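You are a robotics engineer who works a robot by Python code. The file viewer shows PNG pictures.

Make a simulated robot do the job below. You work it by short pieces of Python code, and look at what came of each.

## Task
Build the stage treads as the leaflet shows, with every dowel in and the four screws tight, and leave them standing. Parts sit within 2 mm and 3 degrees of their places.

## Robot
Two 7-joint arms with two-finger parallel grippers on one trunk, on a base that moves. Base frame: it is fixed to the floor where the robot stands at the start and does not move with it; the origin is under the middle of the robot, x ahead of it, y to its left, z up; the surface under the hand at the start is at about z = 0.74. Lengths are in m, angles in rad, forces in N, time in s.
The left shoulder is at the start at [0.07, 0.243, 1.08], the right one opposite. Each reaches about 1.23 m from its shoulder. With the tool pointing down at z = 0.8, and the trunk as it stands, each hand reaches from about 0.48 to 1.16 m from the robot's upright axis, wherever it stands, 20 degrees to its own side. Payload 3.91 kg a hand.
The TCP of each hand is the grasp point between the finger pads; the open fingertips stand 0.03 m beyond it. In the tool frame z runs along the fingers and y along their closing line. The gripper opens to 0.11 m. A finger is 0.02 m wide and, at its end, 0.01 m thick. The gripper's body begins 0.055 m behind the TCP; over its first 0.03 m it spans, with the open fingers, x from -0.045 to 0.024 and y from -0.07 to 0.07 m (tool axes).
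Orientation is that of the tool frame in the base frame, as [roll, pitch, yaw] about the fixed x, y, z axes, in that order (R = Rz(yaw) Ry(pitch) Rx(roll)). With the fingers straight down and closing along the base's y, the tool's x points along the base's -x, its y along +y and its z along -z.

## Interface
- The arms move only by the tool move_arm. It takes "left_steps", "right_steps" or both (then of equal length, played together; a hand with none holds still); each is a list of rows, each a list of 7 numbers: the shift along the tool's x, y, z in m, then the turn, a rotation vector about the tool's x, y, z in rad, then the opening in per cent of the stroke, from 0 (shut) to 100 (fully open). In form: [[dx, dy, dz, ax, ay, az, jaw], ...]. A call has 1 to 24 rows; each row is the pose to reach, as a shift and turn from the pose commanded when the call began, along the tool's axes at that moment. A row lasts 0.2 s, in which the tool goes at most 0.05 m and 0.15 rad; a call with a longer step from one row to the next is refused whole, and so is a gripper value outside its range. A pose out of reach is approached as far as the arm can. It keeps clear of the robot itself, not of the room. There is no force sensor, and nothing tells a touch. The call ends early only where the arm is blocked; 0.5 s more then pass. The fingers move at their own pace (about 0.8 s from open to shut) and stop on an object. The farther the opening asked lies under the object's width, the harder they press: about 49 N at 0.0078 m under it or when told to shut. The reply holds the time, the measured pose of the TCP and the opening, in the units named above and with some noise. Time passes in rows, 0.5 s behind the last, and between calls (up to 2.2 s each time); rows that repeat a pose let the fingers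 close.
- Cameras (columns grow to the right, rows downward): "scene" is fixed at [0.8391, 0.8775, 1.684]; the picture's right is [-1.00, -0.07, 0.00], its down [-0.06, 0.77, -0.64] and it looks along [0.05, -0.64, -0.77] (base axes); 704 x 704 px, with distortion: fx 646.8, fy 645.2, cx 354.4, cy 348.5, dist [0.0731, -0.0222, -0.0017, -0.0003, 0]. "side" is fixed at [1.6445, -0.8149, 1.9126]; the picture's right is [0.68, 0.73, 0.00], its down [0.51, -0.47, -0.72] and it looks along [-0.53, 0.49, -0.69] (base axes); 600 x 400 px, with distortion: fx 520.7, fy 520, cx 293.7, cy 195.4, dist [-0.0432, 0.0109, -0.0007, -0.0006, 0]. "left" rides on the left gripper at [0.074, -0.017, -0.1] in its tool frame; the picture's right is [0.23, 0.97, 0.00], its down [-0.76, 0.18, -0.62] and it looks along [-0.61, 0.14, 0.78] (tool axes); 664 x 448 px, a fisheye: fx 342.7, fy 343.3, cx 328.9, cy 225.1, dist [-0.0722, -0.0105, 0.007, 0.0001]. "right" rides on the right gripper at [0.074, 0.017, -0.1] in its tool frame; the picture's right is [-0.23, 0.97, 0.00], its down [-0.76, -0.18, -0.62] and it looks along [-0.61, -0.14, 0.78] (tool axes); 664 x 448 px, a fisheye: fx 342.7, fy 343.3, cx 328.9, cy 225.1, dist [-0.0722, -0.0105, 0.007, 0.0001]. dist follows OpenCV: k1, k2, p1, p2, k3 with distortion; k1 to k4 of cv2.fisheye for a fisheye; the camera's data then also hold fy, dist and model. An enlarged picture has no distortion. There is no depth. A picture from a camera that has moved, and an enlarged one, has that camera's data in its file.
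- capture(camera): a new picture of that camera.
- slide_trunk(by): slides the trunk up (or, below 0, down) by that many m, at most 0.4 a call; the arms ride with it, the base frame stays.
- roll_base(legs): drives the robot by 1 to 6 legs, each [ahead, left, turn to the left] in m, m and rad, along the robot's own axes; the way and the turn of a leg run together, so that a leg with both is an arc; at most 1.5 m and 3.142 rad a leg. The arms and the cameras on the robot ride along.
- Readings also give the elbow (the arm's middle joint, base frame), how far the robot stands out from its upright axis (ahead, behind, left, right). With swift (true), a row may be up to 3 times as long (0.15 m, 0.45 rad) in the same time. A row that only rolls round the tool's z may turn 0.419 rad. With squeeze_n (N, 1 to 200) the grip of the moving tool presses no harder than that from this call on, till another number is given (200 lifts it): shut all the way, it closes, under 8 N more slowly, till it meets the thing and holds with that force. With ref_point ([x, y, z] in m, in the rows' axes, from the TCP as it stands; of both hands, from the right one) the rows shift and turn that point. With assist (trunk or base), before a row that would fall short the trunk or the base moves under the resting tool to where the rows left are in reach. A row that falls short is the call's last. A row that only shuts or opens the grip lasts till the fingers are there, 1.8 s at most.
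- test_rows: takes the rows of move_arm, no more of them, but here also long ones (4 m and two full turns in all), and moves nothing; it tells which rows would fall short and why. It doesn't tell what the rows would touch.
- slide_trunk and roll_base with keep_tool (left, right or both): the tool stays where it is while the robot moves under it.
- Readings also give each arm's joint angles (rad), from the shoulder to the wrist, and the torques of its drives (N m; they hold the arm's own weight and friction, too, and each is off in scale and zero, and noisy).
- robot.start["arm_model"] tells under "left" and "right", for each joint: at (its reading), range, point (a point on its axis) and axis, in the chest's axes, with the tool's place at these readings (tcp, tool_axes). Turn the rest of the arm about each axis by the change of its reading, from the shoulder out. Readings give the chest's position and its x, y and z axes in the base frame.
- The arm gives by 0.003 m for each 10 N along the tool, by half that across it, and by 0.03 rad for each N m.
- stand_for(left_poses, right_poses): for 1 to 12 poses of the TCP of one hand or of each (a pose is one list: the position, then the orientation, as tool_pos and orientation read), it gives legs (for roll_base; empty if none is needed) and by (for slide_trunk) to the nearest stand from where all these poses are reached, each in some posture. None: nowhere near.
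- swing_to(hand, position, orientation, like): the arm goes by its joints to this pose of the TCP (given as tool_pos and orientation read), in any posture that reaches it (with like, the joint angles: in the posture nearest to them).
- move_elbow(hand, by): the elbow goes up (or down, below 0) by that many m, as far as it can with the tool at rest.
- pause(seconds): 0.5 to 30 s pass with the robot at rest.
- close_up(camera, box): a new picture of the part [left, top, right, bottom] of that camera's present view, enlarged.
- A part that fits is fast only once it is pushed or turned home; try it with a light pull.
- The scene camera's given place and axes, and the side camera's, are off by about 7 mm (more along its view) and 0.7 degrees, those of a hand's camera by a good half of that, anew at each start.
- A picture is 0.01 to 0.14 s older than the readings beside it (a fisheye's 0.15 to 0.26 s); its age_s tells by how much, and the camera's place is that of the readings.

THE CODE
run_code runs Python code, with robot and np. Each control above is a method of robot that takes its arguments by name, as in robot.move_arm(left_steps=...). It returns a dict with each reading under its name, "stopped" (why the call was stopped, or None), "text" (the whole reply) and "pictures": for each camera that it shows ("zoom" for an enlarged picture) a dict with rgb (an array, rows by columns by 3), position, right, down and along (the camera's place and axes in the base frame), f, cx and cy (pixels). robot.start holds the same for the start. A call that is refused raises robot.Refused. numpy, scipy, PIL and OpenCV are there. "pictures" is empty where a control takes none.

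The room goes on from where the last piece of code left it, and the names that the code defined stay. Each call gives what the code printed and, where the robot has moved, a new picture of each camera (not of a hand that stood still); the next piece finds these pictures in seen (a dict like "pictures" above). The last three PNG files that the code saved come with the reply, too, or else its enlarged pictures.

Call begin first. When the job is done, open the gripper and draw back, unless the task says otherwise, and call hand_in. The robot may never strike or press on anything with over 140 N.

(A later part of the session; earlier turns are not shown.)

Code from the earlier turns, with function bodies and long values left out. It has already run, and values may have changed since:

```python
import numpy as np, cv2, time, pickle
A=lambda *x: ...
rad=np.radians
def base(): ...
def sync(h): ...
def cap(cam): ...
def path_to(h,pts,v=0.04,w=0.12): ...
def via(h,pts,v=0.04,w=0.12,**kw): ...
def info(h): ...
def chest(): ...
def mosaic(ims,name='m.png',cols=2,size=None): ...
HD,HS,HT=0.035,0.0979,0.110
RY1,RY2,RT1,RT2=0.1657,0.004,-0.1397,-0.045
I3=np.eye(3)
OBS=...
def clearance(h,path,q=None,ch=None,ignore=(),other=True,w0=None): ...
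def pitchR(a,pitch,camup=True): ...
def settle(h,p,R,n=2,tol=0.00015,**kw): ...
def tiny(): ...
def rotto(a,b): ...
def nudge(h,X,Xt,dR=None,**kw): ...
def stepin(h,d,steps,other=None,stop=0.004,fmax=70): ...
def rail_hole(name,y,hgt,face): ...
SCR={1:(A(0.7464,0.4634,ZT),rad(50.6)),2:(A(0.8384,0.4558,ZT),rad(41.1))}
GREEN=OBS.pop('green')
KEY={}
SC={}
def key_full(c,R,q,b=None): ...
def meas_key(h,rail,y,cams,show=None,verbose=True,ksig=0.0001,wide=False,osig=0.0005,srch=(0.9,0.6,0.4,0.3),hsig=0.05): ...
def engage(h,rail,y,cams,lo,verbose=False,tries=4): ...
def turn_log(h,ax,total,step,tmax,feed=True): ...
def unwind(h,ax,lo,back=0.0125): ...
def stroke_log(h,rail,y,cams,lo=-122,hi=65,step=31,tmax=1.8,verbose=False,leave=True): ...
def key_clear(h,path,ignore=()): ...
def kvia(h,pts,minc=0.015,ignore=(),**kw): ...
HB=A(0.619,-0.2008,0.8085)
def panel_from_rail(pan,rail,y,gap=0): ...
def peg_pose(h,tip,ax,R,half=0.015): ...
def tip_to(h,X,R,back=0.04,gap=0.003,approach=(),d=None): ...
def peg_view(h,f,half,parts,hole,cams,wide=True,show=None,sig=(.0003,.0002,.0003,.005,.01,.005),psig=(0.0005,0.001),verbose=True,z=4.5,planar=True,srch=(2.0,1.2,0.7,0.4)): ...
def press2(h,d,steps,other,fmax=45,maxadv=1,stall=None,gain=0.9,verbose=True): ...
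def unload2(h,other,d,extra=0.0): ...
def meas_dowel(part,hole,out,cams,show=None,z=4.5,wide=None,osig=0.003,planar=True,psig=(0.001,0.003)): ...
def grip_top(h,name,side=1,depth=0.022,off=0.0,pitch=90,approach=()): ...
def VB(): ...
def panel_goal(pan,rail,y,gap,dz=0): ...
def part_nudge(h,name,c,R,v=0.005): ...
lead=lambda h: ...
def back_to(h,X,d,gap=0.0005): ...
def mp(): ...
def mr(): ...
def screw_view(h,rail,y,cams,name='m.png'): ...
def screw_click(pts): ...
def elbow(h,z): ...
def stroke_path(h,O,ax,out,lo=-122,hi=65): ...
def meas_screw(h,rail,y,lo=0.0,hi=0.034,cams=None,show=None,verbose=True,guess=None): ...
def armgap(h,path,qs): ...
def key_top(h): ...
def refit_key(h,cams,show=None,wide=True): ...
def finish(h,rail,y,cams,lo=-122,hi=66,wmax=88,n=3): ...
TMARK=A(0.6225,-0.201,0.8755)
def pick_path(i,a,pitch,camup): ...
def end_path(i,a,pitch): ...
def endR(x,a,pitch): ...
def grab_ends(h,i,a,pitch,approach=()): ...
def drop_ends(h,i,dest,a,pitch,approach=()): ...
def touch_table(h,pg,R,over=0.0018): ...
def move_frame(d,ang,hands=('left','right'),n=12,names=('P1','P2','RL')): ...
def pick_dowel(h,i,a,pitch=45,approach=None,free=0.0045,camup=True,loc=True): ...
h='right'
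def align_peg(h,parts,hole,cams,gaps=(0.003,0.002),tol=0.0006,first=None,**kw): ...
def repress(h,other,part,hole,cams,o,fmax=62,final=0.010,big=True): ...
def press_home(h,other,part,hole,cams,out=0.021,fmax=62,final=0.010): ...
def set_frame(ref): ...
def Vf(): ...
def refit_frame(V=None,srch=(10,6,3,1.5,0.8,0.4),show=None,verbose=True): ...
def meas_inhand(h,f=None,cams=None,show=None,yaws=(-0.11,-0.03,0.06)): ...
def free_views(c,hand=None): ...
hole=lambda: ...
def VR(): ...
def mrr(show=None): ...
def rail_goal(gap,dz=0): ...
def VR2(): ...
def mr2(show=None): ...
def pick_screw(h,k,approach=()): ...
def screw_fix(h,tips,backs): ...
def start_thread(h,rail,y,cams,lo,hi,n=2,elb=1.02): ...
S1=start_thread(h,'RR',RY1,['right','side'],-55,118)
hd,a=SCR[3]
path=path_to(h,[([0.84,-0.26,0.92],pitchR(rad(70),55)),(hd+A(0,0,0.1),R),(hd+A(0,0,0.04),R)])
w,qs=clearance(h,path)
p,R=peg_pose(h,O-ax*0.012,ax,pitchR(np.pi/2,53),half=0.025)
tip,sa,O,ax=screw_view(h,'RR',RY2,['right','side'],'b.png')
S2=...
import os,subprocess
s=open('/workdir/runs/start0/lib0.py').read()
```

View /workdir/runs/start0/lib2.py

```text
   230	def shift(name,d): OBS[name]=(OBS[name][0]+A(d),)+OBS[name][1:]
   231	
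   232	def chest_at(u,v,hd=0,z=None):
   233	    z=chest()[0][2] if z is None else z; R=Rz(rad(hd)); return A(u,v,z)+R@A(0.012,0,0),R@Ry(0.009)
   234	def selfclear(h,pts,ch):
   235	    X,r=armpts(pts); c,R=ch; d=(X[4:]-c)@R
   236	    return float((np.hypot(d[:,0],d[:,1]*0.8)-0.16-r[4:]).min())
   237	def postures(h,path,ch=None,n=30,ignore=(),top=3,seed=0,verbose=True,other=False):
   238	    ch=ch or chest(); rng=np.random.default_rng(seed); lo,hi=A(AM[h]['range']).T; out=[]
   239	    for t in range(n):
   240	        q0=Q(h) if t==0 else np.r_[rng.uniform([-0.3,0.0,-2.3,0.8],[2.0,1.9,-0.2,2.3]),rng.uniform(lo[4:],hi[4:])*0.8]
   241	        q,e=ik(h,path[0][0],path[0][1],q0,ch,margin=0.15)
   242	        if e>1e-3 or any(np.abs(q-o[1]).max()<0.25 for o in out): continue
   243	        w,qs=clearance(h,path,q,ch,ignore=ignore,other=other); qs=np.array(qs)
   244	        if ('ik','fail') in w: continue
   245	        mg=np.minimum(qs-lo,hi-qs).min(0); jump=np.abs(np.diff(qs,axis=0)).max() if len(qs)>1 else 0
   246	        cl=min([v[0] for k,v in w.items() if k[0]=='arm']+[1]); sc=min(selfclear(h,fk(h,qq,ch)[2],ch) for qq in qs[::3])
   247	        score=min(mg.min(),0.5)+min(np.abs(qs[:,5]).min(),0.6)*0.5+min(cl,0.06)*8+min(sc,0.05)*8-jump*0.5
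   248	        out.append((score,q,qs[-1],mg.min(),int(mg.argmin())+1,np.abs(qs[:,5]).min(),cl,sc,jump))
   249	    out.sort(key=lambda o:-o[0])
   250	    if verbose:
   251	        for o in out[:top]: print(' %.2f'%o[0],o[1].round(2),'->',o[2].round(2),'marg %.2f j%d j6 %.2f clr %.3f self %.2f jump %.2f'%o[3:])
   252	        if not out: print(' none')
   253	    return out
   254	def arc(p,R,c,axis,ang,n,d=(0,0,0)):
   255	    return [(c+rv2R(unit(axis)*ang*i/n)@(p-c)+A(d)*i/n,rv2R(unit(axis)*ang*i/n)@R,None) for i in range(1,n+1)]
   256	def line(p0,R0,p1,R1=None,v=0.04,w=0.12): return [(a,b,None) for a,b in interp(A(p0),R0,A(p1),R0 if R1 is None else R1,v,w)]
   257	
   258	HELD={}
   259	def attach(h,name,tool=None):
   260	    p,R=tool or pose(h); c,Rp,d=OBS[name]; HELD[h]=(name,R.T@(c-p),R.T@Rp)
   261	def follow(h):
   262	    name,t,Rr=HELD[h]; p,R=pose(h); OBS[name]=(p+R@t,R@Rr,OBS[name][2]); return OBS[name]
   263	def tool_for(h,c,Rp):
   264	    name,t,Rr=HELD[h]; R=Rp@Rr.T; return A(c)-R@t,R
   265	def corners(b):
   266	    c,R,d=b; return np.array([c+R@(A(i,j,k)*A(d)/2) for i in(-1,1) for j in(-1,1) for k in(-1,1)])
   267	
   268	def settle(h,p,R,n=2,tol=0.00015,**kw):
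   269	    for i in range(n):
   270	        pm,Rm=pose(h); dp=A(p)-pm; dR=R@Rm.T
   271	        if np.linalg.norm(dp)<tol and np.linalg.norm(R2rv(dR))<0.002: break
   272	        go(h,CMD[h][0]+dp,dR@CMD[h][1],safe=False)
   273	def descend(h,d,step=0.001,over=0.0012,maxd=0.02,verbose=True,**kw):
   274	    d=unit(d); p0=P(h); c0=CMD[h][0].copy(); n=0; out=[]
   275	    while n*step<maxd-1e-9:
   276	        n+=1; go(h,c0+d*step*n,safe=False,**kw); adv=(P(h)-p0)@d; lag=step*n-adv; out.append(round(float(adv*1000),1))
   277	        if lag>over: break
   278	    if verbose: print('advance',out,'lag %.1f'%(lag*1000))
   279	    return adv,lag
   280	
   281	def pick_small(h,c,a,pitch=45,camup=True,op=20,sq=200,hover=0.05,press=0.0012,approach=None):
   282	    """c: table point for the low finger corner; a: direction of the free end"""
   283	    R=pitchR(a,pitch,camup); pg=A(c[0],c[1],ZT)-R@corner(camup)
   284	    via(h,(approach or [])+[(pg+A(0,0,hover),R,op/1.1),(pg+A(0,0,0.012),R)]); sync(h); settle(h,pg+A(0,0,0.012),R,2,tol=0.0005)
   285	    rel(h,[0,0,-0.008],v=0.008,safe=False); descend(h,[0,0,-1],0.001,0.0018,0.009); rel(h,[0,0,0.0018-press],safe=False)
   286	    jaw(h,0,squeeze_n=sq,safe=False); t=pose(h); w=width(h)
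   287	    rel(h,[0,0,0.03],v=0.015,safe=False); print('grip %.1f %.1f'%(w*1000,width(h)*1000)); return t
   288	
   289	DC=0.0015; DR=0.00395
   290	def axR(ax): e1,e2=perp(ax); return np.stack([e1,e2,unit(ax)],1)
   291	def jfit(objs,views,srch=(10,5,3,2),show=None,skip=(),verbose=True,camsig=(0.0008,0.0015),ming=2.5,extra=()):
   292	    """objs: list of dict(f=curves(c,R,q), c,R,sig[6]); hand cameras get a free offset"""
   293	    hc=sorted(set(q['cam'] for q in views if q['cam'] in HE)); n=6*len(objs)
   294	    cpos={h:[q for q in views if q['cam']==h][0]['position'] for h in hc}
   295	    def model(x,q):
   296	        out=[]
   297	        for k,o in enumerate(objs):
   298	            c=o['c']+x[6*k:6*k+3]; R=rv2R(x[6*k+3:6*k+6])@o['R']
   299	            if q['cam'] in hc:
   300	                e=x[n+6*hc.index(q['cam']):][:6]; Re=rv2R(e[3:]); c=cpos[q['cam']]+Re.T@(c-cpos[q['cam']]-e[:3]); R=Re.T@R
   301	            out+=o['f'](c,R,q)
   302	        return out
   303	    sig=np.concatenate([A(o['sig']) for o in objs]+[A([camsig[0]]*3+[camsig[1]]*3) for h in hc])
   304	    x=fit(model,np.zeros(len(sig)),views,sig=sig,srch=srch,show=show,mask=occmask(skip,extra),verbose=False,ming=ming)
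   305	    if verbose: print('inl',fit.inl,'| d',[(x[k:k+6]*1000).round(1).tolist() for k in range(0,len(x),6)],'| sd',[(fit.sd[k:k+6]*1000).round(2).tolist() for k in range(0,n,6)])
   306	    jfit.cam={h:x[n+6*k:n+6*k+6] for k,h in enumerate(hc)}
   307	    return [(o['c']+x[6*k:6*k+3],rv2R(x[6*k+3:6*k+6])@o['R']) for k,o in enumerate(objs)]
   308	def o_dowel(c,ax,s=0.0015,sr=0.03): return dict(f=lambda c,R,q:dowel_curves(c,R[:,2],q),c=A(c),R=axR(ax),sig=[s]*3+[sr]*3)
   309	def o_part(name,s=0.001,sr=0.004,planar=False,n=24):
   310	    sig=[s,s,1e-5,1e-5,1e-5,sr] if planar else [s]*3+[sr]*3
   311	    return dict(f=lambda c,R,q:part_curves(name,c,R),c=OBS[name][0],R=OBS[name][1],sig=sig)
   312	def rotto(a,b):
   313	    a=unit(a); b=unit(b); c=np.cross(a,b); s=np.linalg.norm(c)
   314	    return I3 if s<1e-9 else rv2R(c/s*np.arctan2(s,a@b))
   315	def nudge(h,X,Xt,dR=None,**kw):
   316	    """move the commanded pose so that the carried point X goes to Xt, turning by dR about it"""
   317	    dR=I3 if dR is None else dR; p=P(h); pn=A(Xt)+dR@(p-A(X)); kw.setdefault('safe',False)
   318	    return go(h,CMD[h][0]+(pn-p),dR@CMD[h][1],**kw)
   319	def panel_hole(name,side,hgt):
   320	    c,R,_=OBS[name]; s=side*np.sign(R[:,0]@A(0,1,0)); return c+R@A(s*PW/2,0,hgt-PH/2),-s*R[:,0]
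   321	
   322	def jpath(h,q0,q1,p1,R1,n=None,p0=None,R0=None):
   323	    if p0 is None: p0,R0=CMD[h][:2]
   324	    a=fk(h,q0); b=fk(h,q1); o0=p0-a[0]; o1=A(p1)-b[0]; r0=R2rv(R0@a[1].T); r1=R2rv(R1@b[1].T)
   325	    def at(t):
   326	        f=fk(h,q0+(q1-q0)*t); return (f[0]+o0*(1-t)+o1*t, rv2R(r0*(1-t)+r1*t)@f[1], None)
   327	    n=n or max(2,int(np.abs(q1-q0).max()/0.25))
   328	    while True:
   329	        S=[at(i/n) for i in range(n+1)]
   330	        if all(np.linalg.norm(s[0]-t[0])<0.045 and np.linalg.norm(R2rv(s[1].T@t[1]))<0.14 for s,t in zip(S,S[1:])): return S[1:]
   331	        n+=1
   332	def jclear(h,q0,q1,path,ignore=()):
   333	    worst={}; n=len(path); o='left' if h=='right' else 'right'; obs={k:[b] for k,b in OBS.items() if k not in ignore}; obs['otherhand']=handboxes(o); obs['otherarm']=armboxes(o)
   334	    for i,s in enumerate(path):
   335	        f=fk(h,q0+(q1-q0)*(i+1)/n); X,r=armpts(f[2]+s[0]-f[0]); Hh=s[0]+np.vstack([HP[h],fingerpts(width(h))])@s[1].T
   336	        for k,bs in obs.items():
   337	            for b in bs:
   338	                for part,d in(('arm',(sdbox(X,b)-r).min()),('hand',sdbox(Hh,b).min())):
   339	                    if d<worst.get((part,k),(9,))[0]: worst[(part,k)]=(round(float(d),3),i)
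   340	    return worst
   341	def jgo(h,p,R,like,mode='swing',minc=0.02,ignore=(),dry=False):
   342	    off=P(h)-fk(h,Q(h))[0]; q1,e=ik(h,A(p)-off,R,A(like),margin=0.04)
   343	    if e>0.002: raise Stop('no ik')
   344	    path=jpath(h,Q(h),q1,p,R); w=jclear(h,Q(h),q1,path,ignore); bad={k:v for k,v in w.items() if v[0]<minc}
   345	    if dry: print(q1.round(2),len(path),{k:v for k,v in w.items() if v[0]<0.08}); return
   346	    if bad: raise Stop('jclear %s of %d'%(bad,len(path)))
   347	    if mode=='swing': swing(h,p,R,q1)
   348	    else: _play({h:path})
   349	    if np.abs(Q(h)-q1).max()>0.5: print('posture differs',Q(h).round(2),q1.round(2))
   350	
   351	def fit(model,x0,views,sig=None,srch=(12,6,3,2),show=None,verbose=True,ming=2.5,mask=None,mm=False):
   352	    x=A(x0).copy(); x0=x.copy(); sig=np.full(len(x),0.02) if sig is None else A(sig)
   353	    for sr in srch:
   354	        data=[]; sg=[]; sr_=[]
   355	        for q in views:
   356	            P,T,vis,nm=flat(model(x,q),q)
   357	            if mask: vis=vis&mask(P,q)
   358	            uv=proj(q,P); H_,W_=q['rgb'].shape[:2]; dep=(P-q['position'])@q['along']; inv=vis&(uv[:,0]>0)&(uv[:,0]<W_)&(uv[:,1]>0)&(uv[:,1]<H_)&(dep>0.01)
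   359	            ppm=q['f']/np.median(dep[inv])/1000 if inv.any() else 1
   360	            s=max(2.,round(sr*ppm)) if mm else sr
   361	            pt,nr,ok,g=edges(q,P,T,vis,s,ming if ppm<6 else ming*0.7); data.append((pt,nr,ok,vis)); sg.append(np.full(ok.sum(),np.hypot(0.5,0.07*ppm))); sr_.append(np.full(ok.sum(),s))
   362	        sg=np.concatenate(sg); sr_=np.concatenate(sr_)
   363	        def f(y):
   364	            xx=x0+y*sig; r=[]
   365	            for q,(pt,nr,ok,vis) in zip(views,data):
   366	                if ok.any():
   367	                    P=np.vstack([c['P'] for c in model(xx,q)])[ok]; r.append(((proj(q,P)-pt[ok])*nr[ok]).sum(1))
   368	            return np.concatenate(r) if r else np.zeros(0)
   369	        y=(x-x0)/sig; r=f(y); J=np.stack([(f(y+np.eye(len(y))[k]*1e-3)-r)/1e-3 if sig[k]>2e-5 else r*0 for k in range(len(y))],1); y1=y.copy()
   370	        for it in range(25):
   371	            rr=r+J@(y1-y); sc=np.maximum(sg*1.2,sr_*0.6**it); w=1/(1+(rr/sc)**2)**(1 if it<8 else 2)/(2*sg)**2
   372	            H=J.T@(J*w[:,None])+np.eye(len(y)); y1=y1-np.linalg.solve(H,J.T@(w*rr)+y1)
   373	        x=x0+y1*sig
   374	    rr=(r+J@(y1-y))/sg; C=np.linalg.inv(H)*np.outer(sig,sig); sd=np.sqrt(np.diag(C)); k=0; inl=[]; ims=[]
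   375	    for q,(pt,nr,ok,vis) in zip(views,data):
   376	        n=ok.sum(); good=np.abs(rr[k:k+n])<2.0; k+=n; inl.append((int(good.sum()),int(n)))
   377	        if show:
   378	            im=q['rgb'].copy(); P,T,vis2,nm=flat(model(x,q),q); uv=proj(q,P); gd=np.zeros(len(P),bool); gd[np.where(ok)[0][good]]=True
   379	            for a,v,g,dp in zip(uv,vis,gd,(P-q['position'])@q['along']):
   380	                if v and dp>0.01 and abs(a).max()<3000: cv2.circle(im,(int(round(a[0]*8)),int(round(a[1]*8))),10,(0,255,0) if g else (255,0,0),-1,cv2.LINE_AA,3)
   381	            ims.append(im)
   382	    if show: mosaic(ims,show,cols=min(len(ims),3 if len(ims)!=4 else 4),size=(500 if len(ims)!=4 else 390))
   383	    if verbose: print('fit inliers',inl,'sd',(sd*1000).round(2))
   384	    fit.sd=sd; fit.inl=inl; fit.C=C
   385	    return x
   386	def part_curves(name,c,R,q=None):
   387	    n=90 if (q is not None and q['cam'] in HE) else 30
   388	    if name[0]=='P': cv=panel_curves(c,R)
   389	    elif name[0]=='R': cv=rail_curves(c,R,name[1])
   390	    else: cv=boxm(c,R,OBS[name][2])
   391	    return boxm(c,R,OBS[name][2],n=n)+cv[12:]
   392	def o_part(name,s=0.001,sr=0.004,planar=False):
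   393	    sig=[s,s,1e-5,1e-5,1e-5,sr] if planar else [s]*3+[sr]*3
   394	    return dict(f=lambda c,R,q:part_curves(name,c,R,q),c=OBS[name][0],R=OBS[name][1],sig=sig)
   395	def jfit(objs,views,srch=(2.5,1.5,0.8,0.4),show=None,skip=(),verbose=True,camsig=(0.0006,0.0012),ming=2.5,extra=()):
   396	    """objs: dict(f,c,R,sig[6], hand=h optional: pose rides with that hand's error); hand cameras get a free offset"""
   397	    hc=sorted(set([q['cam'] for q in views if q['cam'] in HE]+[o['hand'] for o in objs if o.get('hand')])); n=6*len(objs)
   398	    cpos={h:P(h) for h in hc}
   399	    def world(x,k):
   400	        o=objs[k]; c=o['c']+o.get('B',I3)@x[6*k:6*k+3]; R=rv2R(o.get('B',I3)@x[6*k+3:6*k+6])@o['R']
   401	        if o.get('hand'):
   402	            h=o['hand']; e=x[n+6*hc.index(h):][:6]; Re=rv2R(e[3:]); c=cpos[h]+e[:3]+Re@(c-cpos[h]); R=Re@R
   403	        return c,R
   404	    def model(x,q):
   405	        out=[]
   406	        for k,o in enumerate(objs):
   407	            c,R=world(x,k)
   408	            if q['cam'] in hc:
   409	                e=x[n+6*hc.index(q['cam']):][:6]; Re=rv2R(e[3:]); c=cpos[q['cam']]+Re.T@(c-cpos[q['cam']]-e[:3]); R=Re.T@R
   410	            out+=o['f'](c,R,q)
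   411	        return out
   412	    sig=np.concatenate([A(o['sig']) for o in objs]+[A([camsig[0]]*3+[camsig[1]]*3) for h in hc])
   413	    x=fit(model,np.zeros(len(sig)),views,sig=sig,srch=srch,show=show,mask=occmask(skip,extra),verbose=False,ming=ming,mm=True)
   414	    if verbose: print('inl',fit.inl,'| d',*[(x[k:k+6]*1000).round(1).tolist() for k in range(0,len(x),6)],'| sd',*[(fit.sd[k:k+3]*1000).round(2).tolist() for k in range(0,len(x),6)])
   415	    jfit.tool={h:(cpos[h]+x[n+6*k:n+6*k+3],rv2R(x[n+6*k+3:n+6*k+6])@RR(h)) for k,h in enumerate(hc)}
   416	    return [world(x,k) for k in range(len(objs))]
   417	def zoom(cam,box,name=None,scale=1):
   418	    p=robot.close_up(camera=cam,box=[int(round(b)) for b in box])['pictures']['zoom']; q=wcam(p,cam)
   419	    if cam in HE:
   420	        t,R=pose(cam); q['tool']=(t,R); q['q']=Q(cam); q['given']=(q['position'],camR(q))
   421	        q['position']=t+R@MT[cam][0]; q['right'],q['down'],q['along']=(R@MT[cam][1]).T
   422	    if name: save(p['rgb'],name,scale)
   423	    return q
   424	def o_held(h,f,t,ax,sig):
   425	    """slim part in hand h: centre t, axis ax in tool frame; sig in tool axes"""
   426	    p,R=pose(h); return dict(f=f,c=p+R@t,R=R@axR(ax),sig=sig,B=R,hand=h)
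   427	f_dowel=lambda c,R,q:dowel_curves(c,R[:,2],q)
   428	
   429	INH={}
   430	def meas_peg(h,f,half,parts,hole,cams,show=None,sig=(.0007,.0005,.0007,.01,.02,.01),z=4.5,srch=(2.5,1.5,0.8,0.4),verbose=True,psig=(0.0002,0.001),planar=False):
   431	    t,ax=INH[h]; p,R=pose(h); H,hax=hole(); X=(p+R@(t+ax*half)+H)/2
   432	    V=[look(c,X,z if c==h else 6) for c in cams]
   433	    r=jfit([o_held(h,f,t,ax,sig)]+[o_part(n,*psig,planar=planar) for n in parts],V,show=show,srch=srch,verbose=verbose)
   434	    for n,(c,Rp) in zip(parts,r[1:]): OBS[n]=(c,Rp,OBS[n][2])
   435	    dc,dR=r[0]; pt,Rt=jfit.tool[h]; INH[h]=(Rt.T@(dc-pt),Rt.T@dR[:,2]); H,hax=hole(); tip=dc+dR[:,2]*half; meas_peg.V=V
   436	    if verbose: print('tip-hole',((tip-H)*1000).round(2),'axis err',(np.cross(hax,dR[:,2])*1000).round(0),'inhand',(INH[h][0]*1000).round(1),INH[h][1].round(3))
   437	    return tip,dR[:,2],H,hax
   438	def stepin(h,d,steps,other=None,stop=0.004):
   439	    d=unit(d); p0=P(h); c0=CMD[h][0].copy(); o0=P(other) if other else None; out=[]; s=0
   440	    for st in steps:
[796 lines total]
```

View /workdir/runs/start0/lib2.py

```text
   440	    for st in steps:
   441	        s+=st; go(h,c0+d*s,safe=False); dp=P(h)-p0; adv=dp@d
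   442	        out.append('%.1f:%.1f'%(s*1000,adv*1000)+('/%.1f'%((P(other)-o0)@d*1000) if other else ''))
   443	        if s-adv>stop: break
   444	    print('cmd:adv',' '.join(out),'lateral',((dp-d*adv)*1000).round(1)); return adv,s-adv
   445	
   446	def tau(h): return A(ST[h+'_joint torques'])
   447	def force(h,t0,n=1):
   448	    """force the hand exerts (W), from the change of the drive torques"""
   449	    J=jac(h,Q(h))[:3]; w=1/A(1.2,1.2,0.8,0.9,0.2,0.2,0.2); return np.linalg.lstsq(J.T*w[:,None],(tau(h)-t0)*w,rcond=None)[0]
   450	def stepin(h,d,steps,other=None,stop=0.004,fmax=70):
   451	    d=unit(d); p0=P(h); c0=CMD[h][0].copy(); o0=P(other) if other else None; out=[]; s=0; t0=tau(h); stepin.log=[]
   452	    for st in steps:
   453	        s+=st; go(h,c0+d*s,safe=False); dp=P(h)-p0; adv=dp@d; F=force(h,t0)@d; oa=(P(other)-o0)@d if other else 0
   454	        out.append('%.1f:%.1f'%(s*1000,adv*1000)+('/%.1f'%(oa*1000) if other else '')+'(%.0fN)'%F); stepin.log.append((s,adv,oa,F))
   455	        if s-adv>stop or F>fmax: break
   456	    print('cmd:adv',' '.join(out),'lateral',((dp-d*adv)*1000).round(1)); return adv,s-adv
   457	TIP=A(0,0,0.03)
   458	
   459	def heldclear(h,path,ignore=()):
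   460	    name,t,Rr=HELD[h]; d=A(OBS[name][2])/2; X=_bp(-d[0],d[0],-d[1],d[1],-d[2],d[2],0.012)@Rr.T+t; worst={}; o='left' if h=='right' else 'right'
   461	    obs={k:[b] for k,b in OBS.items() if k!=name and k not in ignore}; obs['other']=handboxes(o)+armboxes(o)
   462	    for i,s in enumerate(path):
   463	        W=s[0]+X@s[1].T
   464	        for k,bs in obs.items():
   465	            m=min(sdbox(W,b).min() for b in bs)
   466	            if m<worst.get(k,(9,))[0]: worst[k]=(round(float(m),4),i)
   467	    return worst
   468	def carry(h,pts,v=0.03,w=0.1,minc=0.004,ignore=(),**kw):
   469	    path=path_to(h,pts,v,w); bad={k:x for k,x in heldclear(h,path,ignore).items() if x[0]<minc}
   470	    if bad: raise Stop('held part would touch %s of %d'%(bad,len(path)))
   471	    r=play({h:path},ignore=[HELD[h][0]]+list(ignore),**kw); follow(h); return r
   472	def rail_hole(name,y,hgt,face):
   473	    """face: +1 outer, -1 inner; returns mouth and direction into the hole"""
   474	    c,R,_=OBS[name]; s=(-1 if name=='RL' else 1)*face; return c+R@A(s*TT/2,y,hgt-RH/2),-s*R[:,0]
   475	RA=Rz(-np.pi/2)
   476	
   477	def measure(names,views,s=0.002,sr=0.008,planar=(),show=None,srch=(3,1.5,0.8,0.4),verbose=True):
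   478	    r=jfit([o_part(n,s,sr,planar=n in planar) for n in names],views,srch=srch,show=show,verbose=verbose)
   479	    for n,(c,R) in zip(names,r): OBS[n]=(c,R,OBS[n][2])
   480	def level(name):
   481	    c,R,d=OBS[name]; R=rotto(R[:,2],[0,0,1])@R; OBS[name]=(A(c[0],c[1],ZT+d[2]/2),R,d)
   482	def yaw(name): R=OBS[name][1]; return np.arctan2(R[1,0],R[0,0])
   483	def wrap(a,p=2*np.pi): return (a+p/2)%p-p/2
   484	def mate_report(rail,pan,y):
   485	    s=1 if rail=='RL' else -1; out=[]
   486	    for hg in(HD,HS):
   487	        a,_=rail_hole(rail,y,hg,-1); b,ax=panel_hole(pan,s,hg); out.append(((a-b)*1000).round(2))
   488	    print(rail,pan,'rail-panel dowel',out[0],'screw',out[1],'yaw %.1f'%(wrap(yaw(rail)-yaw(pan),np.pi)*1000),'z',(corners(OBS[rail])[::2,2]*1000-ZT*1000).round(1),(corners(OBS[pan])[::2,2]*1000-ZT*1000).round(1))
   489	
   490	def hold_panel(h,name,side,pitch=35,depth=0.02,z=0.052,back=0.07,approach=()):
   491	    H,ax=panel_hole(name,side,z); R=pitchR(np.arctan2(ax[1],ax[0]),pitch); pg=H+ax*depth
   492	    via(h,list(approach)+[(pg-ax*back+A(0,0,0.03),R,36),(pg-ax*back,R)]); sync(h); settle(h,pg-ax*back,R,1)
   493	    go(h,CMD[h][0]+ax*back,v=0.02,touch=[name]); settle(h,pg,R,1); jaw(h,0,safe=False,squeeze_n=200); sync(h); info(h)
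   494	
   495	def rail_from_panel(rail,pan,y,gap=0):
   496	    H,ax=panel_hole(pan,1 if rail=='RL' else -1,HD); Rt=Rz(np.arctan2(ax[1],ax[0])+(0 if rail=='RL' else np.pi)); s=1 if rail=='RL' else -1
   497	    OBS[rail]=(H-ax*gap-Rt@A(s*TT/2,y,HD-RH/2),Rt,OBS[rail][2])
   498	
   499	def occmask(skip=(),extra=(),soft=()):
   500	    bx=[(b[0],b[1],A(b[2])-(0.007 if k in soft else 0)) for k,b in OBS.items() if k not in skip and k not in('table','leaflet','blue','green','bench','cabinet')]+list(extra)
   501	    hb={h:[(c,R,A(d)+0.002) for c,R,d in handboxes(h)] for h in('left','right')}; ab={h:armboxes(h) for h in hb}
   502	    def m(P,q):
   503	        b=list(bx)
   504	        for h in hb: b+=hb[h][:5] if q['cam']==h else hb[h]+ab[h]
   505	        return ~occl(P,q['position'],b)
   506	    return m
   507	_op=o_part
   508	def o_part(name,s=0.001,sr=0.004,planar=False):
   509	    sig=[s,s,1e-5,1e-5,1e-5,sr] if planar else [s]*3+[sr]*3
   510	    return dict(f=lambda c,R,q:part_curves(name,c,R,q),c=OBS[name][0],R=OBS[name][1],sig=sig,name=name)
   511	def jfit(objs,views,srch=(2.5,1.5,0.8,0.4),show=None,skip=(),verbose=True,camsig=(0.0006,0.0012),ming=2.5,extra=()):
   512	    """objs: dict(f,c,R,sig[6], hand=h optional: pose rides with that hand's error); hand cameras get a free offset"""
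   513	    hc=sorted(set([q['cam'] for q in views if q['cam'] in HE]+[o['hand'] for o in objs if o.get('hand')])); n=6*len(objs)
   514	    cpos={h:P(h) for h in hc}
   515	    def world(x,k):
   516	        o=objs[k]; c=o['c']+o.get('B',I3)@x[6*k:6*k+3]; R=rv2R(o.get('B',I3)@x[6*k+3:6*k+6])@o['R']
   517	        if o.get('hand'):
   518	            h=o['hand']; e=x[n+6*hc.index(h):][:6]; Re=rv2R(e[3:]); c=cpos[h]+e[:3]+Re@(c-cpos[h]); R=Re@R
   519	        return c,R
   520	    def model(x,q):
   521	        out=[]
   522	        for k,o in enumerate(objs):
   523	            c,R=world(x,k)
   524	            if q['cam'] in hc:
   525	                e=x[n+6*hc.index(q['cam']):][:6]; Re=rv2R(e[3:]); c=cpos[q['cam']]+Re.T@(c-cpos[q['cam']]-e[:3]); R=Re.T@R
   526	            out+=o['f'](c,R,q)
   527	        return out
   528	    sig=np.concatenate([A(o['sig']) for o in objs]+[A([camsig[0]]*3+[camsig[1]]*3) for h in hc])
   529	    x=fit(model,np.zeros(len(sig)),views,sig=sig,srch=srch,show=show,mask=occmask(skip,extra,[o.get('name') for o in objs]),verbose=False,ming=ming,mm=True)
   530	    if verbose: print('inl',fit.inl,'| d',*[(x[k:k+6]*1000).round(1).tolist() for k in range(0,len(x),6)],'| sd',*[(fit.sd[k:k+3]*1000).round(2).tolist() for k in range(0,len(x),6)])
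   531	    jfit.tool={h:(cpos[h]+x[n+6*k:n+6*k+3],rv2R(x[n+6*k+3:n+6*k+6])@RR(h)) for k,h in enumerate(hc)}
   532	    return [world(x,k) for k in range(len(objs))]
   533	
   534	def jg(h,p,R,like,**kw):
   535	    try: jgo(h,p,R,like,mode='rows',**kw)
   536	    except Stop as e:
   537	        if 'precheck' not in str(e): raise
   538	        print('rows refused, swinging'); jgo(h,p,R,like,mode='swing',**kw)
   539	def screw_in_hand(h,t,head,a):
   540	    p,R=t; hd=A(head[0],head[1],ZT+0.005); ax=unit(hdir(a)-A(0,0,0.033)); c=R.T@(hd+ax*0.025-p); c[1]=-0.0008 if h=='left' else 0
   541	    INH[h]=(c,unit((R.T@ax)*A(1,0,1)))
   542	def screw_curves(c,R,q):
   543	    ax=R[:,2]; hd=c-ax*0.025; cam=q['position']; cv=cylm(hd+ax*0.0022,hd+ax*0.014,0.0035,cam,name='s',n=10)
   544	    cv.append(circ(hd,-ax,0.005,n=24,N=None)); cv[-1]['mask']=np.full(24,(cam-hd)@(-ax)>0)
   545	    return cv
   546	
   547	def truecam(q):
   548	    q=dict(q); h=q['cam']
   549	    if h in HE: t,R=jfit.tool[h]; q['position']=t+R@MT[h][0]; q['right'],q['down'],q['along']=(R@MT[h][1]).T
   550	    return q
   551	def mark(q,pts,col=(255,0,0),r=3):
   552	    im=q['rgb'].copy() if isinstance(q,dict) else q
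   553	    for X in np.atleast_2d(pts):
   554	        a=proj(q,X); cv2.circle(im,(int(round(a[0]*8)),int(round(a[1]*8))),r*8,col,1,cv2.LINE_AA,3)
   555	    return im
   556	
   557	def meas_screw(h,rail,y,guess,cams=None,show=None,verbose=True,z=6):
   558	    O,ax=rail_hole(rail,y,HS,1); X=O-ax*guess*0.6; V=[look(c,X,z if c==h else 6) for c in (cams or [h,'scene'])]; best=None
   559	    Ra=axR(ax)
   560	    for g in([guess] if np.isscalar(guess) else guess):
   561	        o=dict(f=screw_curves,c=O-ax*(g-0.025),R=Ra,B=Ra,sig=[.0002,.0002,.002,.01,.01,1e-5])
   562	        (sc,sR),(c,Rp)=jfit([o,o_part(rail,0.0007,0.001,planar=True)],V,show=show,verbose=verbose)
   563	    OBS[rail]=(c,Rp,OBS[rail][2]); O,ax=rail_hole(rail,y,HS,1); hd=sc-sR[:,2]*0.025; meas_screw.V=V
   564	    if verbose: print('out %.2f'%(-(hd-O)@ax*1000),'lateral',((hd-O-ax*((hd-O)@ax))*1000).round(2))
   565	    return -(hd-O)@ax,O,ax
   566	def spin(h,c,ax,ang,feed=0,w=0.3,jw=None):
   567	    """turn the commanded pose about the line (c,ax) given in the commanded frame"""
   568	    n=max(1,int(np.ceil(abs(ang)/w))); p,R=CMD[h][:2]
   569	    if w>0.15:
   570	        return [(a,b,jw) for a,b,_ in arc(p,R,c,ax,ang,n,unit(ax)*feed)]
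   571	    return [(a,b,jw) for a,b,_ in arc(p,R,c,ax,ang,n,unit(ax)*feed)]
   572	
   573	def roll(h,ang,feed=0,w=0.4,**kw):
   574	    p,R,_=CMD[h]; n=max(1,int(np.ceil(abs(ang)/(w if feed==0 else 0.145))))
   575	    return _play({h:[(p+R[:,2]*feed*i/n,R@Rz(ang*i/n),None) for i in range(1,n+1)]},**kw)
   576	def hand_turns(h,rail,y,out,n,per=0.0015,lo=-120,hi=60,pre=0.0015):
   577	    """starts and ends camera-up, fingertips before the head; needs a fresh jfit.tool"""
   578	    O,ax=rail_hole(rail,y,HS,1); t,R=jfit.tool[h]; dep=min(0.007,out-n*per-0.003)
   579	    nudge(h,t+R@TIP,O-ax*(out-dep),rotto(R[:,2],ax),v=0.008); roll(h,rad(lo)); log=[]
   580	    for i in range(n):
   581	        jaw(h,0,safe=False,squeeze_n=200); w=width(h); t0=tau(h); roll(h,rad(hi-lo),feed=per+pre); log.append('w%.1f t%.2f'%(w*1000,(tau(h)-t0)[6]))
   582	        jaw(h,20,safe=False); rel(h,-ax*pre,safe=False); roll(h,rad(lo-hi) if i<n-1 else rad(-hi))
   583	    rel(h,-ax*0.022,v=0.012,safe=False); print(log)
   584	
   585	def head_scan(q,O,ax,lo,hi):
   586	    """score the head's rim along the hole axis; returns best stand-out and image shift"""
   587	    I=limg(q); e1,e2=perp(ax); a=np.linspace(0,2*np.pi,40,endpoint=False)[:,None]; ring=np.cos(a)*e1+np.sin(a)*e2; g=I.mean(2); best=[]
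   588	    def samp(uv): return map_coordinates(g,[uv[...,1],uv[...,0]],order=1,mode='nearest')
   589	    side=unit(np.cross(ax,O-q['position'])); offs=np.arange(-0.0016,0.0017,0.0002)
   590	    for s in np.arange(lo,hi,0.00015):
   591	        c=O-ax*s+side*offs[:,None,None]; pr=lambda r: samp(proj(q,(c+ring*r).reshape(-1,3)).reshape(len(offs),40,2))
   592	        inn=pr(0.0047); sc=np.minimum(np.abs(pr(0.0053)-inn),30).mean(1)-1.0*np.abs(inn-pr(0.004)).mean(1)-0.7*inn.std(1); k=sc.argmax(); best.append((sc[k],s,offs[k]))
   593	    return max(best)
   594	def hex_angle(q,c,ax,r=0.00231):
   595	    """angle (deg, mod 60, clockwise seen from the head, from straight up) of a socket corner"""
   596	    up=unit(A(0,0,1)-ax*ax[2]); rt=np.cross(ax,up); g=limg(q).mean(2); best=[]
   597	    t=np.linspace(-0.4,0.4,7)
   598	    for du in np.arange(-0.0004,0.00041,0.0001):
   599	      for dr in np.arange(-0.0004,0.00041,0.0001):
   600	        an=rad(np.arange(0,60,2.))[:,None,None]+rad(30+60*np.arange(6))[None,:,None]; n=np.cos(an)[...,None]*up+np.sin(an)[...,None]*rt; tg=np.cross(ax,n)
   601	        b=c+up*du+rt*dr+n*r*0.866+tg*(t[None,None,:,None]*r); f=lambda X:(lambda uv:map_coordinates(g,[uv[:,1],uv[:,0]],order=1,mode='nearest'))(proj(q,X.reshape(-1,3))).reshape(30,-1)
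   602	        sc=np.minimum(np.abs(f(b+n*0.00012)-f(b-n*0.00012)),20).mean(1); k=sc.argmax(); best.append((sc[k],k*2.,du,dr))
   603	    return max(best)
   604	def meas_screw(h,rail,y,lo=0.0,hi=0.034,cams=None,show=None,verbose=True,guess=None):
   605	    O,ax=rail_hole(rail,y,HS,1); X=O-ax*(lo+hi)*0.3; V=[look(c,X,5.5 if c==h else 6) for c in (cams or [h,'scene' if h=='left' else 'side'])]
   606	    (c,Rp),=jfit([o_part(rail,0.0007,0.001,planar=True)],V,verbose=False); OBS[rail]=(c,Rp,OBS[rail][2]); O,ax=rail_hole(rail,y,HS,1)
   607	    q=truecam(V[0]); sc,s,off=head_scan(q,O,ax,lo,hi); side=unit(np.cross(ax,O-q['position'])); hd=O-ax*s+side*off
   608	    hx=hex_angle(q,hd,ax); meas_screw.V=V; meas_screw.q=q; meas_screw.hex=hx[1]; meas_screw.head=hd
   609	    e1,e2=perp(ax); a=np.linspace(0,2*np.pi,12,endpoint=False)[:,None]; up=A(0,0,1); rt=np.cross(ax,up); an=rad(hx[1]+60*np.arange(6))[:,None]
   610	    meas_screw.im=mark(q,np.vstack([hd+(np.cos(a)*e1+np.sin(a)*e2)*0.005,O+(np.cos(a)*e1+np.sin(a)*e2)*0.0051,hd+up*hx[2]+rt*hx[3]+0.00231*(np.cos(an)*up+np.sin(an)*rt)]),r=1)
   611	    if verbose: print('out %.2f off %.1f score %.0f hex %.0f (%.0f)'%(s*1000,off*1000,sc,hx[1],hx[0]),fit.inl)
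   612	    return s,O,ax
   613	
   614	def release_panel(h,name,side):
   615	    H,ax=panel_hole(name,side,HD); jaw(h,40,safe=False); rel(h,-ax*0.065+A(0,0,0.02),v=0.02,touch=[name])
   616	
   617	def key_curves(c,R,q,af=0.0039,L=0.078):
   618	    """c tip centre; R[:,2] along the shaft to the tip; corners at angles 30+60k from R[:,0]"""
   619	    ax=R[:,2]; r=af/2/0.866; cv=[]; dirs=lambda a:np.cos(a)*R[:,0]+np.sin(a)*R[:,1]
   620	    for k in range(6):
[796 lines total]
```

View /workdir/runs/start0/lib2.py

```text
   620	    for k in range(6):
   621	        a=rad(30+60*k); P0=c+r*dirs(a); cv.append(seg(P0-ax*L,P0,[dirs(a-rad(30)),dirs(a+rad(30))],n=16,trim=0.001,name='k'))
   622	        e=seg(P0,c+r*dirs(a+rad(60)),[ax,dirs(a+rad(30))],n=4,trim=0.0004,name='k'); cv.append(e)
   623	    return cv
   624	KEY={}
   625	def o_key(h,sig):
   626	    p,R=pose(h); return dict(f=key_curves,c=p+R@KEY[h][0],R=R@KEY[h][1],sig=sig,B=R,hand=h)
   627	def set_key(h,c,Rk):
   628	    t,R=jfit.tool[h]; KEY[h]=(R.T@(c-t),R.T@Rk)
   629	
   630	def hexframe(ax,phi):
   631	    """frame with z=ax whose corners (30+60k from x) lie at phi (deg, cw from up)"""
   632	    up=unit(A(0,0,1)-ax*ax[2]); rt=np.cross(ax,up); a=rad(phi-30); x=np.cos(a)*up+np.sin(a)*rt; return np.stack([x,np.cross(ax,x),ax],1)
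   633	def hexphi(R):
   634	    ax=R[:,2]; up=unit(A(0,0,1)-ax*ax[2]); rt=np.cross(ax,up); return deg(np.arctan2(R[:,0]@rt,R[:,0]@up))+30
   635	RHEAD=0.0049; SAF=0.0040
   636	def head_curves(c,R,q):
   637	    ax=R[:,2]; front=(q['position']-c)@(-ax)>0; cv=[circ(c,-ax,RHEAD,n=36,N=None)]; r=SAF/2/0.866; dirs=lambda a:np.cos(a)*R[:,0]+np.sin(a)*R[:,1]
   638	    if not front:
   639	        d=q['position']-cv[0]['P']; cv[0]['mask']=((cv[0]['P']-c)*d).sum(1)>0
   640	    for k in range(6):
   641	        a=rad(30+60*k); e=seg(c+r*dirs(a),c+r*dirs(a+rad(60)),[-ax],n=4,trim=0.0004,name='x'); e['mask']=np.full(4,q['cam'] in HE); cv.append(e)
   642	    return cv
   643	def keyboxes(h):
   644	    p,R=pose(h); c=p+R@KEY[h][0]; Rk=R@KEY[h][1]
   645	    return [(c-Rk[:,2]*0.045,Rk,(0.0052,0.0056,0.0905)),(c-Rk[:,2]*0.118,Rk,(0.023,0.08,0.027)),(c-Rk[:,2]*0.095,Rk,(0.016,0.016,0.024))]
   646	def masked(f,boxes):
   647	    def g(c,R,q):
   648	        cv=f(c,R,q)
   649	        for e in cv: e['mask']=e.get('mask',True)&~occl(e['P'],g.cam(q),boxes,0)
   650	        return cv
   651	    g.cam=lambda q:q['position']; return g
   652	SC={}
   653	def meas_key(h,rail,y,cams,show=None,verbose=True,ksig=0.0001,wide=False,osig=0.0005,srch=(1.6,1.0,0.5,0.3),hsig=0.05):
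   654	    O,ax=rail_hole(rail,y,HS,1); hd=O-ax*SC['out']; kb=keyboxes(h); V=[look(c,hd,6) for c in cams]
   655	    if wide: V.append(look(h,O,2.2))
   656	    Rh=hexframe(ax,SC['phi']); oh=dict(f=masked(head_curves,kb),c=hd,R=Rh,B=Rh,sig=[.00025,.00025,osig,.005,.005,hsig])
   657	    op=o_part(rail,0.0005,0.001,planar=True); op['f']=masked(op['f'],kb+[(O-ax*SC['out']/2,Rh,(0.009,0.009,max(SC['out'],1e-4)))])
   658	    ok=o_key(h,[ksig,ksig,ksig,ksig*10,ksig*10,0.01]); ok['f']=masked(key_curves,kb[1:])
   659	    (kc,kR),(hc,hR),(c,Rp)=jfit([ok,oh,op],V,srch=srch,show=show,verbose=False); OBS[rail]=(c,Rp,OBS[rail][2]); O,ax=rail_hole(rail,y,HS,1)
   660	    set_key(h,kc,kR); SC['out']=-(hc-O)@ax; SC['phi']=hexphi(hR)%60; d=kc-hc; meas_key.V=V
   661	    dphi=wrap(hexphi(kR)-hexphi(hR),60)
   662	    if verbose: print('tip-head',(d*1000).round(2),'out %.2f phi %.1f dphi %.1f'%(SC['out']*1000,SC['phi'],dphi),'tilt',(np.cross(ax,kR[:,2])*1000).round(0),fit.inl,'key',(KEY[h][0]*1000).round(1))
   663	    return kc,kR,hc,ax,dphi
   664	def key_pose(h,tip,Rk):
   665	    R=Rk@KEY[h][1].T; return A(tip)-R@KEY[h][0],R
   666	
   667	def gradimg(q,s=1.2):
   668	    if '_g' not in q:
   669	        I=cv2.GaussianBlur(limg(q),(0,0),s); q['_g']=np.concatenate([cv2.Sobel(I,cv2.CV_32F,1,0,ksize=3),cv2.Sobel(I,cv2.CV_32F,0,1,ksize=3)],2)/8
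   670	    return q['_g']
   671	def shift_score(q,curves,mask,offs,cap=5.):
   672	    P,T,vis,nm=flat(curves,q); vis=vis&mask(P,q); uv=proj(q,P); H,W=q['rgb'].shape[:2]
   673	    vis&=(uv[:,0]>8)&(uv[:,0]<W-8)&(uv[:,1]>8)&(uv[:,1]<H-8)&(((P-q['position'])@q['along'])>0.01)
   674	    if vis.sum()<3: return np.zeros(len(offs))
   675	    P,T,uv=P[vis],T[vis],uv[vis]; t=proj(q,P+T*1e-4)-uv; t/=np.linalg.norm(t,axis=1)[:,None]+1e-12; G=gradimg(q)
   676	    U=proj(q,(P[None]+offs[:,None]).reshape(-1,3)).reshape(len(offs),-1,2).astype(np.float32)
   677	    gx=cv2.remap(np.ascontiguousarray(G[...,:3]),U[...,0],U[...,1],cv2.INTER_LINEAR); gy=cv2.remap(np.ascontiguousarray(G[...,3:]),U[...,0],U[...,1],cv2.INTER_LINEAR)
   678	    g=np.linalg.norm(-t[None,:,1,None]*gx+t[None,:,0,None]*gy,axis=2)/1.732
   679	    return (cap*np.tanh(g/cap)).sum(1)
   680	def coarse_hand(h,objs,views,mask,rng=0.003):
   681	    g=np.arange(-rng,rng+1e-6,0.0005); E=np.stack(np.meshgrid(g,g,g),-1).reshape(-1,3)
   682	    def sc(E):
   683	        s=-0.5*(np.linalg.norm(E,axis=1)/0.001)**2*2
   684	        for q in views:
   685	            if q['cam']==h:
   686	                cv=[c for o in objs if o.get('hand')!=h for c in o['f'](o['c'],o['R'],q)]
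   687	                if cv: s=s+shift_score(q,cv,mask,-E)
   688	            elif q['cam'] not in HE:
   689	                cv=[c for o in objs if o.get('hand')==h for c in o['f'](o['c'],o['R'],q)]
   690	                if cv: s=s+shift_score(q,cv,mask,E)
   691	        return s
   692	    s=sc(E); top=E[np.argsort(-s)[:12]]; g=np.arange(-0.0003,0.00031,0.00015); F=np.stack(np.meshgrid(g,g,g),-1).reshape(-1,3); E=(top[:,None]+F[None]).reshape(-1,3)
   693	    return E[sc(E).argmax()]
   694	def jfit(objs,views,srch=(2.5,1.5,0.8,0.4),show=None,skip=(),verbose=True,camsig=(0.0008,0.0015),ming=2.5,extra=(),coarse=True):
   695	    hc=sorted(set([q['cam'] for q in views if q['cam'] in HE]+[o['hand'] for o in objs if o.get('hand')])); n=6*len(objs)
   696	    cpos={h:P(h) for h in hc}; mask=occmask(skip,extra,[o.get('name') for o in objs])
   697	    def world(x,k):
   698	        o=objs[k]; c=o['c']+o.get('B',I3)@x[6*k:6*k+3]; R=rv2R(o.get('B',I3)@x[6*k+3:6*k+6])@o['R']
   699	        if o.get('hand'):
   700	            h=o['hand']; e=x[n+6*hc.index(h):][:6]; Re=rv2R(e[3:]); c=cpos[h]+e[:3]+Re@(c-cpos[h]); R=Re@R
   701	        return c,R
   702	    def model(x,q):
   703	        out=[]
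   704	        for k,o in enumerate(objs):
   705	            c,R=world(x,k)
   706	            if q['cam'] in hc:
   707	                e=x[n+6*hc.index(q['cam']):][:6]; Re=rv2R(e[3:]); c=cpos[q['cam']]+Re.T@(c-cpos[q['cam']]-e[:3]); R=Re.T@R
   708	            out+=o['f'](c,R,q)
   709	        return out
   710	    sig=np.concatenate([A(o['sig']) for o in objs]+[A([camsig[0]]*3+[camsig[1]]*3) for h in hc]); x0=np.zeros(len(sig))
   711	    if coarse:
   712	        for k,h in enumerate(hc): x0[n+6*k:n+6*k+3]=coarse_hand(h,objs,views,mask)
   713	    x=fit(model,x0,views,sig=sig,srch=srch,show=show,mask=mask,verbose=False,ming=ming,mm=True); jfit.x=x; jfit.x0=x0
   714	    if verbose: print('inl',fit.inl,'| d',*[(x[k:k+6]*1000).round(1).tolist() for k in range(0,len(x),6)],'| sd',*[(fit.sd[k:k+3]*1000).round(2).tolist() for k in range(0,len(x),6)])
   715	    jfit.tool={h:(cpos[h]+x[n+6*k:n+6*k+3],rv2R(x[n+6*k+3:n+6*k+6])@RR(h)) for k,h in enumerate(hc)}
   716	    return [world(x,k) for k in range(len(objs))]
   717	
   718	def crop(q,X,s=110,o=360):
   719	    a=proj(q,X).astype(int); H,W=q['rgb'].shape[:2]; x=np.clip(a[0]-s,0,W-2*s); y=np.clip(a[1]-s,0,H-2*s); return cv2.resize(q['rgb'][y:y+2*s,x:x+2*s],(o,o),interpolation=cv2.INTER_CUBIC)
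   720	def key_nudge(h,kc,kR,hc,ax,gap,dphi=0,tilt=True):
   721	    dR=rv2R(-ax*rad(dphi))@(rotto(kR[:,2],ax) if tilt else I3); nudge(h,kc,hc-ax*gap,dR,v=0.005)
   722	KS=(0.9,0.6,0.4,0.3)
   723	def key_cmd(h):
   724	    p,R,_=CMD[h]; return p+R@KEY[h][0],R@KEY[h][1][:,2]
   725	def key_path(h,items):
   726	    """items: (offset W, roll) about the key's own axis from the commanded pose"""
   727	    p,R,_=CMD[h]; c,a=key_cmd(h); return [(c+A(d)+rv2R(a*r)@(p-c),rv2R(a*r)@R,None) for d,r in items]
   728	def key_search(h,ax,c0=(0,0,0),push=0.0,r0=0.0003,r1=0.0012,n=20,turns=3,dith=0.06,end=0.0):
   729	    e1,e2=perp(ax); it=[]
   730	    for i in range(n):
   731	        t=i/(n-1); r=r0+(r1-r0)*t; a=2*np.pi*turns*t; it.append((A(c0)+ax*push+r*(np.cos(a)*e1+np.sin(a)*e2),dith*(1 if i%2 else -1)))
   732	    it.append((A(c0)+ax*(push+end),0)); return _play({h:key_path(h,it)},check=False)
   733	
   734	def key_turn(h,ax,ang,feed,check=True,safe=False):
   735	    n=int(np.ceil(abs(ang)/0.138)); path=key_path(h,[(A(ax)*feed*i/n,ang*i/n) for i in range(1,n+1)])
   736	    return play({h:path},safe=safe,check=check)
   737	
   738	def key_angle(h):
   739	    R=RR(h)@KEY[h][1]; return hexphi(R)-30
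   740	def survey_key(h,rail,y,cams,verbose=False,**kw):
   741	    """measure with the key clear of the socket; hex phase by scan"""
   742	    kc,kR,hc,ax,dphi=meas_key(h,rail,y,cams,srch=KS,hsig=0.02,verbose=False,**kw)
   743	    hx=hex_angle(truecam(meas_key.V[0]),hc,ax); SC['phi']=hx[1]; dphi=wrap(hexphi(kR)-hx[1],60)
   744	    if verbose: print('  tip-head',((kc-hc)*1000).round(2),'out %.2f phi %.0f(%.0f) dphi %.0f'%(SC['out']*1000,hx[1],hx[0],dphi),fit.inl)
   745	    return kc,kR,hc,ax,dphi
   746	def engage(h,rail,y,cams,lo,verbose=False,tries=3):
   747	    for k in range(tries):
   748	        kc,kR,hc,ax,dphi=survey_key(h,rail,y,cams,verbose); out0=SC['out']; phi0=SC['phi']; th=hexphi(kR)-30
   749	        if th-dphi<lo-3: dphi-=60
   750	        elif th-dphi>lo+57: dphi+=60
   751	        if abs(dphi)>12:
   752	            key_turn(h,ax,-rad(dphi),0); kc,kR,hc,ax,dphi=survey_key(h,rail,y,cams,verbose)
   753	        c,a=key_cmd(h); key_nudge(h,kc,kR,hc,ax,0.0005,dphi)
   754	        key_search(h,ax,push=0.0025,r0=0.0002,r1=0.0012+0.0004*k,end=0.0025)
   755	        sv=dict(SC); kc,kR,hc,ax,dphi=meas_key(h,rail,y,cams,srch=KS,verbose=False,osig=0.0002,hsig=0.005); SC.update(sv); dep=(kc-hc)@ax
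   756	        if verbose or dep<0.002: print('  engage',k,((kc-hc)*1000).round(2),fit.inl)
   757	        if dep>0.002: return ax,dep,hexphi(kR)-30,out0
   758	        rel(h,-ax*0.010,v=0.006,safe=False)
   759	    raise Stop('not engaged')
   760	def stroke(h,rail,y,cams,lo=-122,hi=65,verbose=False,maxang=None):
   761	    ax,dep,th,out0=engage(h,rail,y,cams,lo,verbose); ang=hi-th if maxang is None else min(hi-th,maxang); adv=0.003*(ang-7)/360
   762	    t0=tau(h); rel(h,ax*0.001,safe=False); key_turn(h,ax,rad(ang),adv); tq=(tau(h)-t0)[6]; e=err(h)[1]@ax; th1=key_angle(h)
   763	    key_turn(h,ax,rad(-5)+e/1000*0,0,check=False); rel(h,-ax*0.0115,v=0.006,safe=False); key_turn(h,ax,rad(lo-(th+ang-5)),0)
   764	    SC['out']=out0-adv; SC['phi']=(th+ang-7+30)%60
   765	    print('out %.2f dep %.1f from %.0f by %.0f tq %.2f wind %.0f'%(out0*1000,dep*1000,th,ang,tq,e))
   766	
   767	BAR=[0.1175,0.024,0.021,0.003]   # centre behind tip, height, thickness, rounding
   768	def bar_curves(c,R,q,b=None):
   769	    zc,hh,tt,r=b if b is not None else BAR; cam=q['position']; m=c-R[:,2]*zc; cv=[]; d=(cam-m)@R
   770	    for sx in(-1,1):
   771	        for sz in(-1,1):
   772	            e=m+R[:,0]*sx*(tt/2-r)+R[:,2]*sz*(hh/2-r); two=cylm(e-R[:,1]*0.033,e+R[:,1]*0.033,r,cam,name='b',n=14)
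   773	            for s in two:
   774	                o=(s['P'][7]-e)@R; s['mask']=np.full(14,(o[0]*sx>=0) and (o[2]*sz>=0)); cv.append(s)
   775	    return cv
   776	def key_full(c,R,q,b=None):
   777	    cv=key_curves(c,R,q); bx=[(c-R[:,2]*0.118,R,(0.023,0.08,0.027)),(c-R[:,2]*0.095,R,(0.016,0.016,0.024))]
   778	    for e in cv: e['mask']=~occl(e['P'],q['position'],bx,0)
   779	    bc=bar_curves(c,R,q,b)
   780	    if q['cam'] in HE:
   781	        for e in bc: e['mask']=e['mask']&False
   782	    return cv+bc
   783	BAR=[0.11671309392492316, 0.02344065129238793, 0.02107655316973278, 0.0030350976120020363]
   784	
   785	def meas_key(h,rail,y,cams,show=None,verbose=True,ksig=0.0001,wide=False,osig=0.0005,srch=(0.9,0.6,0.4,0.3),hsig=0.05):
   786	    O,ax=rail_hole(rail,y,HS,1); hd=O-ax*SC['out']; kb=keyboxes(h); V=[look(c,hd if c in HE else hd-ax*0.04,(4.5 if c==h else 6)) for c in cams]
   787	    if wide: V.append(look(h,O,2.2))
   788	    Rh=hexframe(ax,SC['phi']); oh=dict(f=masked(head_curves,kb),c=hd,R=Rh,B=Rh,sig=[.00025,.00025,osig,.005,.005,hsig])
   789	    op=o_part(rail,0.0005,0.001,planar=True); op['f']=masked(op['f'],kb+[(O-ax*SC['out']/2,Rh,(0.009,0.009,max(SC['out'],1e-4)))])
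   790	    ok=o_key(h,[ksig,ksig,ksig,ksig*10,ksig*10,0.01]); ok['f']=key_full
   791	    (kc,kR),(hc,hR),(c,Rp)=jfit([ok,oh,op],V,srch=srch,show=show,verbose=False); OBS[rail]=(c,Rp,OBS[rail][2]); O,ax=rail_hole(rail,y,HS,1)
   792	    set_key(h,kc,kR); SC['out']=-(hc-O)@ax; SC['phi']=hexphi(hR)%60; d=kc-hc; meas_key.V=V
   793	    dphi=wrap(hexphi(kR)-hexphi(hR),60)
   794	    if verbose: print('tip-head',(d*1000).round(2),'out %.2f phi %.1f dphi %.1f'%(SC['out']*1000,SC['phi'],dphi),'tilt',(np.cross(ax,kR[:,2])*1000).round(0),fit.inl,'key',(KEY[h][0]*1000).round(1))
   795	    return kc,kR,hc,ax,dphi
[796 lines total]
```

```python
s3=open('/workdir/runs/start0/lib3.py').read()
tiny()
print(''.join(s3.splitlines(True)[197:210]))
info('left'); info('right'); print(base(), chest()[0])
for k,b in OBS.items(): print(k,b[0].round(4),A(b[2]).round(3),'yaw %.3f'%np.arctan2(b[1][1,0],b[1][0,0]))
print(KEY, SC, S1,S2, GREEN, HB, TMARK)
mosaic([cap('scene'),cap('side'),cap('right'),cap('left')],'m.png',2)
```

```text
left p [0.7897 0.3755 0.9072] z [ 0.014 -0.939 -0.344] x [ 0.002 -0.344  0.939] w 18.0 err [0.2 0.1 0.5] [ 2. -1. -3.] q [ 0.89  1.29 -1.25  1.81 -0.5   0.98 -1.7 ] elb [0.35 0.76 1.13]
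right p [ 0.7962 -0.0217  0.8365] z [-0.021  1.     0.004] x [-0.003 -0.004  1.   ] w 20.0 err [-1.3  0.4 -1.2] [ 1. -2.  5.] q [ 0.87  0.81 -1.42  1.79 -0.18  0.62 -2.03] elb [ 0.51 -0.6   0.98]
[0.1341 0.003  0.0042] [0.1424 0.0053 1.2342]
table [0.868  0.272  0.7194] [0.7   1.485 0.04 ] yaw -0.015
block [ 0.617  -0.157   0.7744] [0.072 0.19  0.07 ] yaw 0.000
blue [ 0.616  -0.116   0.8744] [0.032 0.032 0.135] yaw 0.000
leaflet [1.108 0.668 0.872] [0.012 0.424 0.305] yaw 0.000
P1 [0.9533 0.2351 0.8801] [0.323 0.018 0.281] yaw 1.586
P2 [0.7916 0.2327 0.8801] [0.323 0.018 0.281] yaw 1.586
RL [0.7851 0.403  0.8054] [0.018 0.35  0.132] yaw -1.556
RR [0.7909 0.0628 0.8054] [0.018 0.35  0.132] yaw -1.557
T1 [0.7063 0.7374 0.7664] [0.359 0.18  0.018] yaw -0.269
T2 [0.761  0.7857 0.7484] [0.359 0.18  0.018] yaw -0.268
bench [-0.7  -0.85  0.52] [0.74 1.85 1.04] yaw 0.000
cabinet [-0.9  1.   1. ] [0.56 1.7  2.  ] yaw 0.000
leafbase [1.088  0.668  0.7424] [0.19  0.425 0.006] yaw 0.000
green [ 0.616  -0.202   0.8444] [0.08  0.024 0.07 ] yaw 0.000
ribs [1.07 0.67 0.84] [0.09 0.27 0.2 ] yaw 0.000
ribs2 [1.06  0.67  0.765] [0.11 0.27 0.05] yaw 0.000
scr1 [0.9568 0.041  0.8373] [0.011 0.03  0.011] yaw 0.000
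{'left': (array([-0.0044,  0.0017,  0.1229]), array([[ 0.9999,  0.0098, -0.0142],
       [-0.0096,  0.9999,  0.0139],
       [ 0.0143, -0.0138,  0.9998]]))} {'out': np.float64(-0.0006879727680314562), 'phi': np.float64(22.0)} (np.float64(0.02910000000000003), np.float64(10.0)) (np.float64(0.02955000000000003), np.float64(6.0)) (array([ 0.616 , -0.202 ,  0.8444]), array([[1., 0., 0.],
       [0., 1., 0.],
       [0., 0., 1.]]), (0.08, 0.024, 0.07)) [ 0.619  -0.2008  0.8085] [ 0.6225 -0.201   0.8755]
()
at 2240 s; pictures: t.png, m.png
```

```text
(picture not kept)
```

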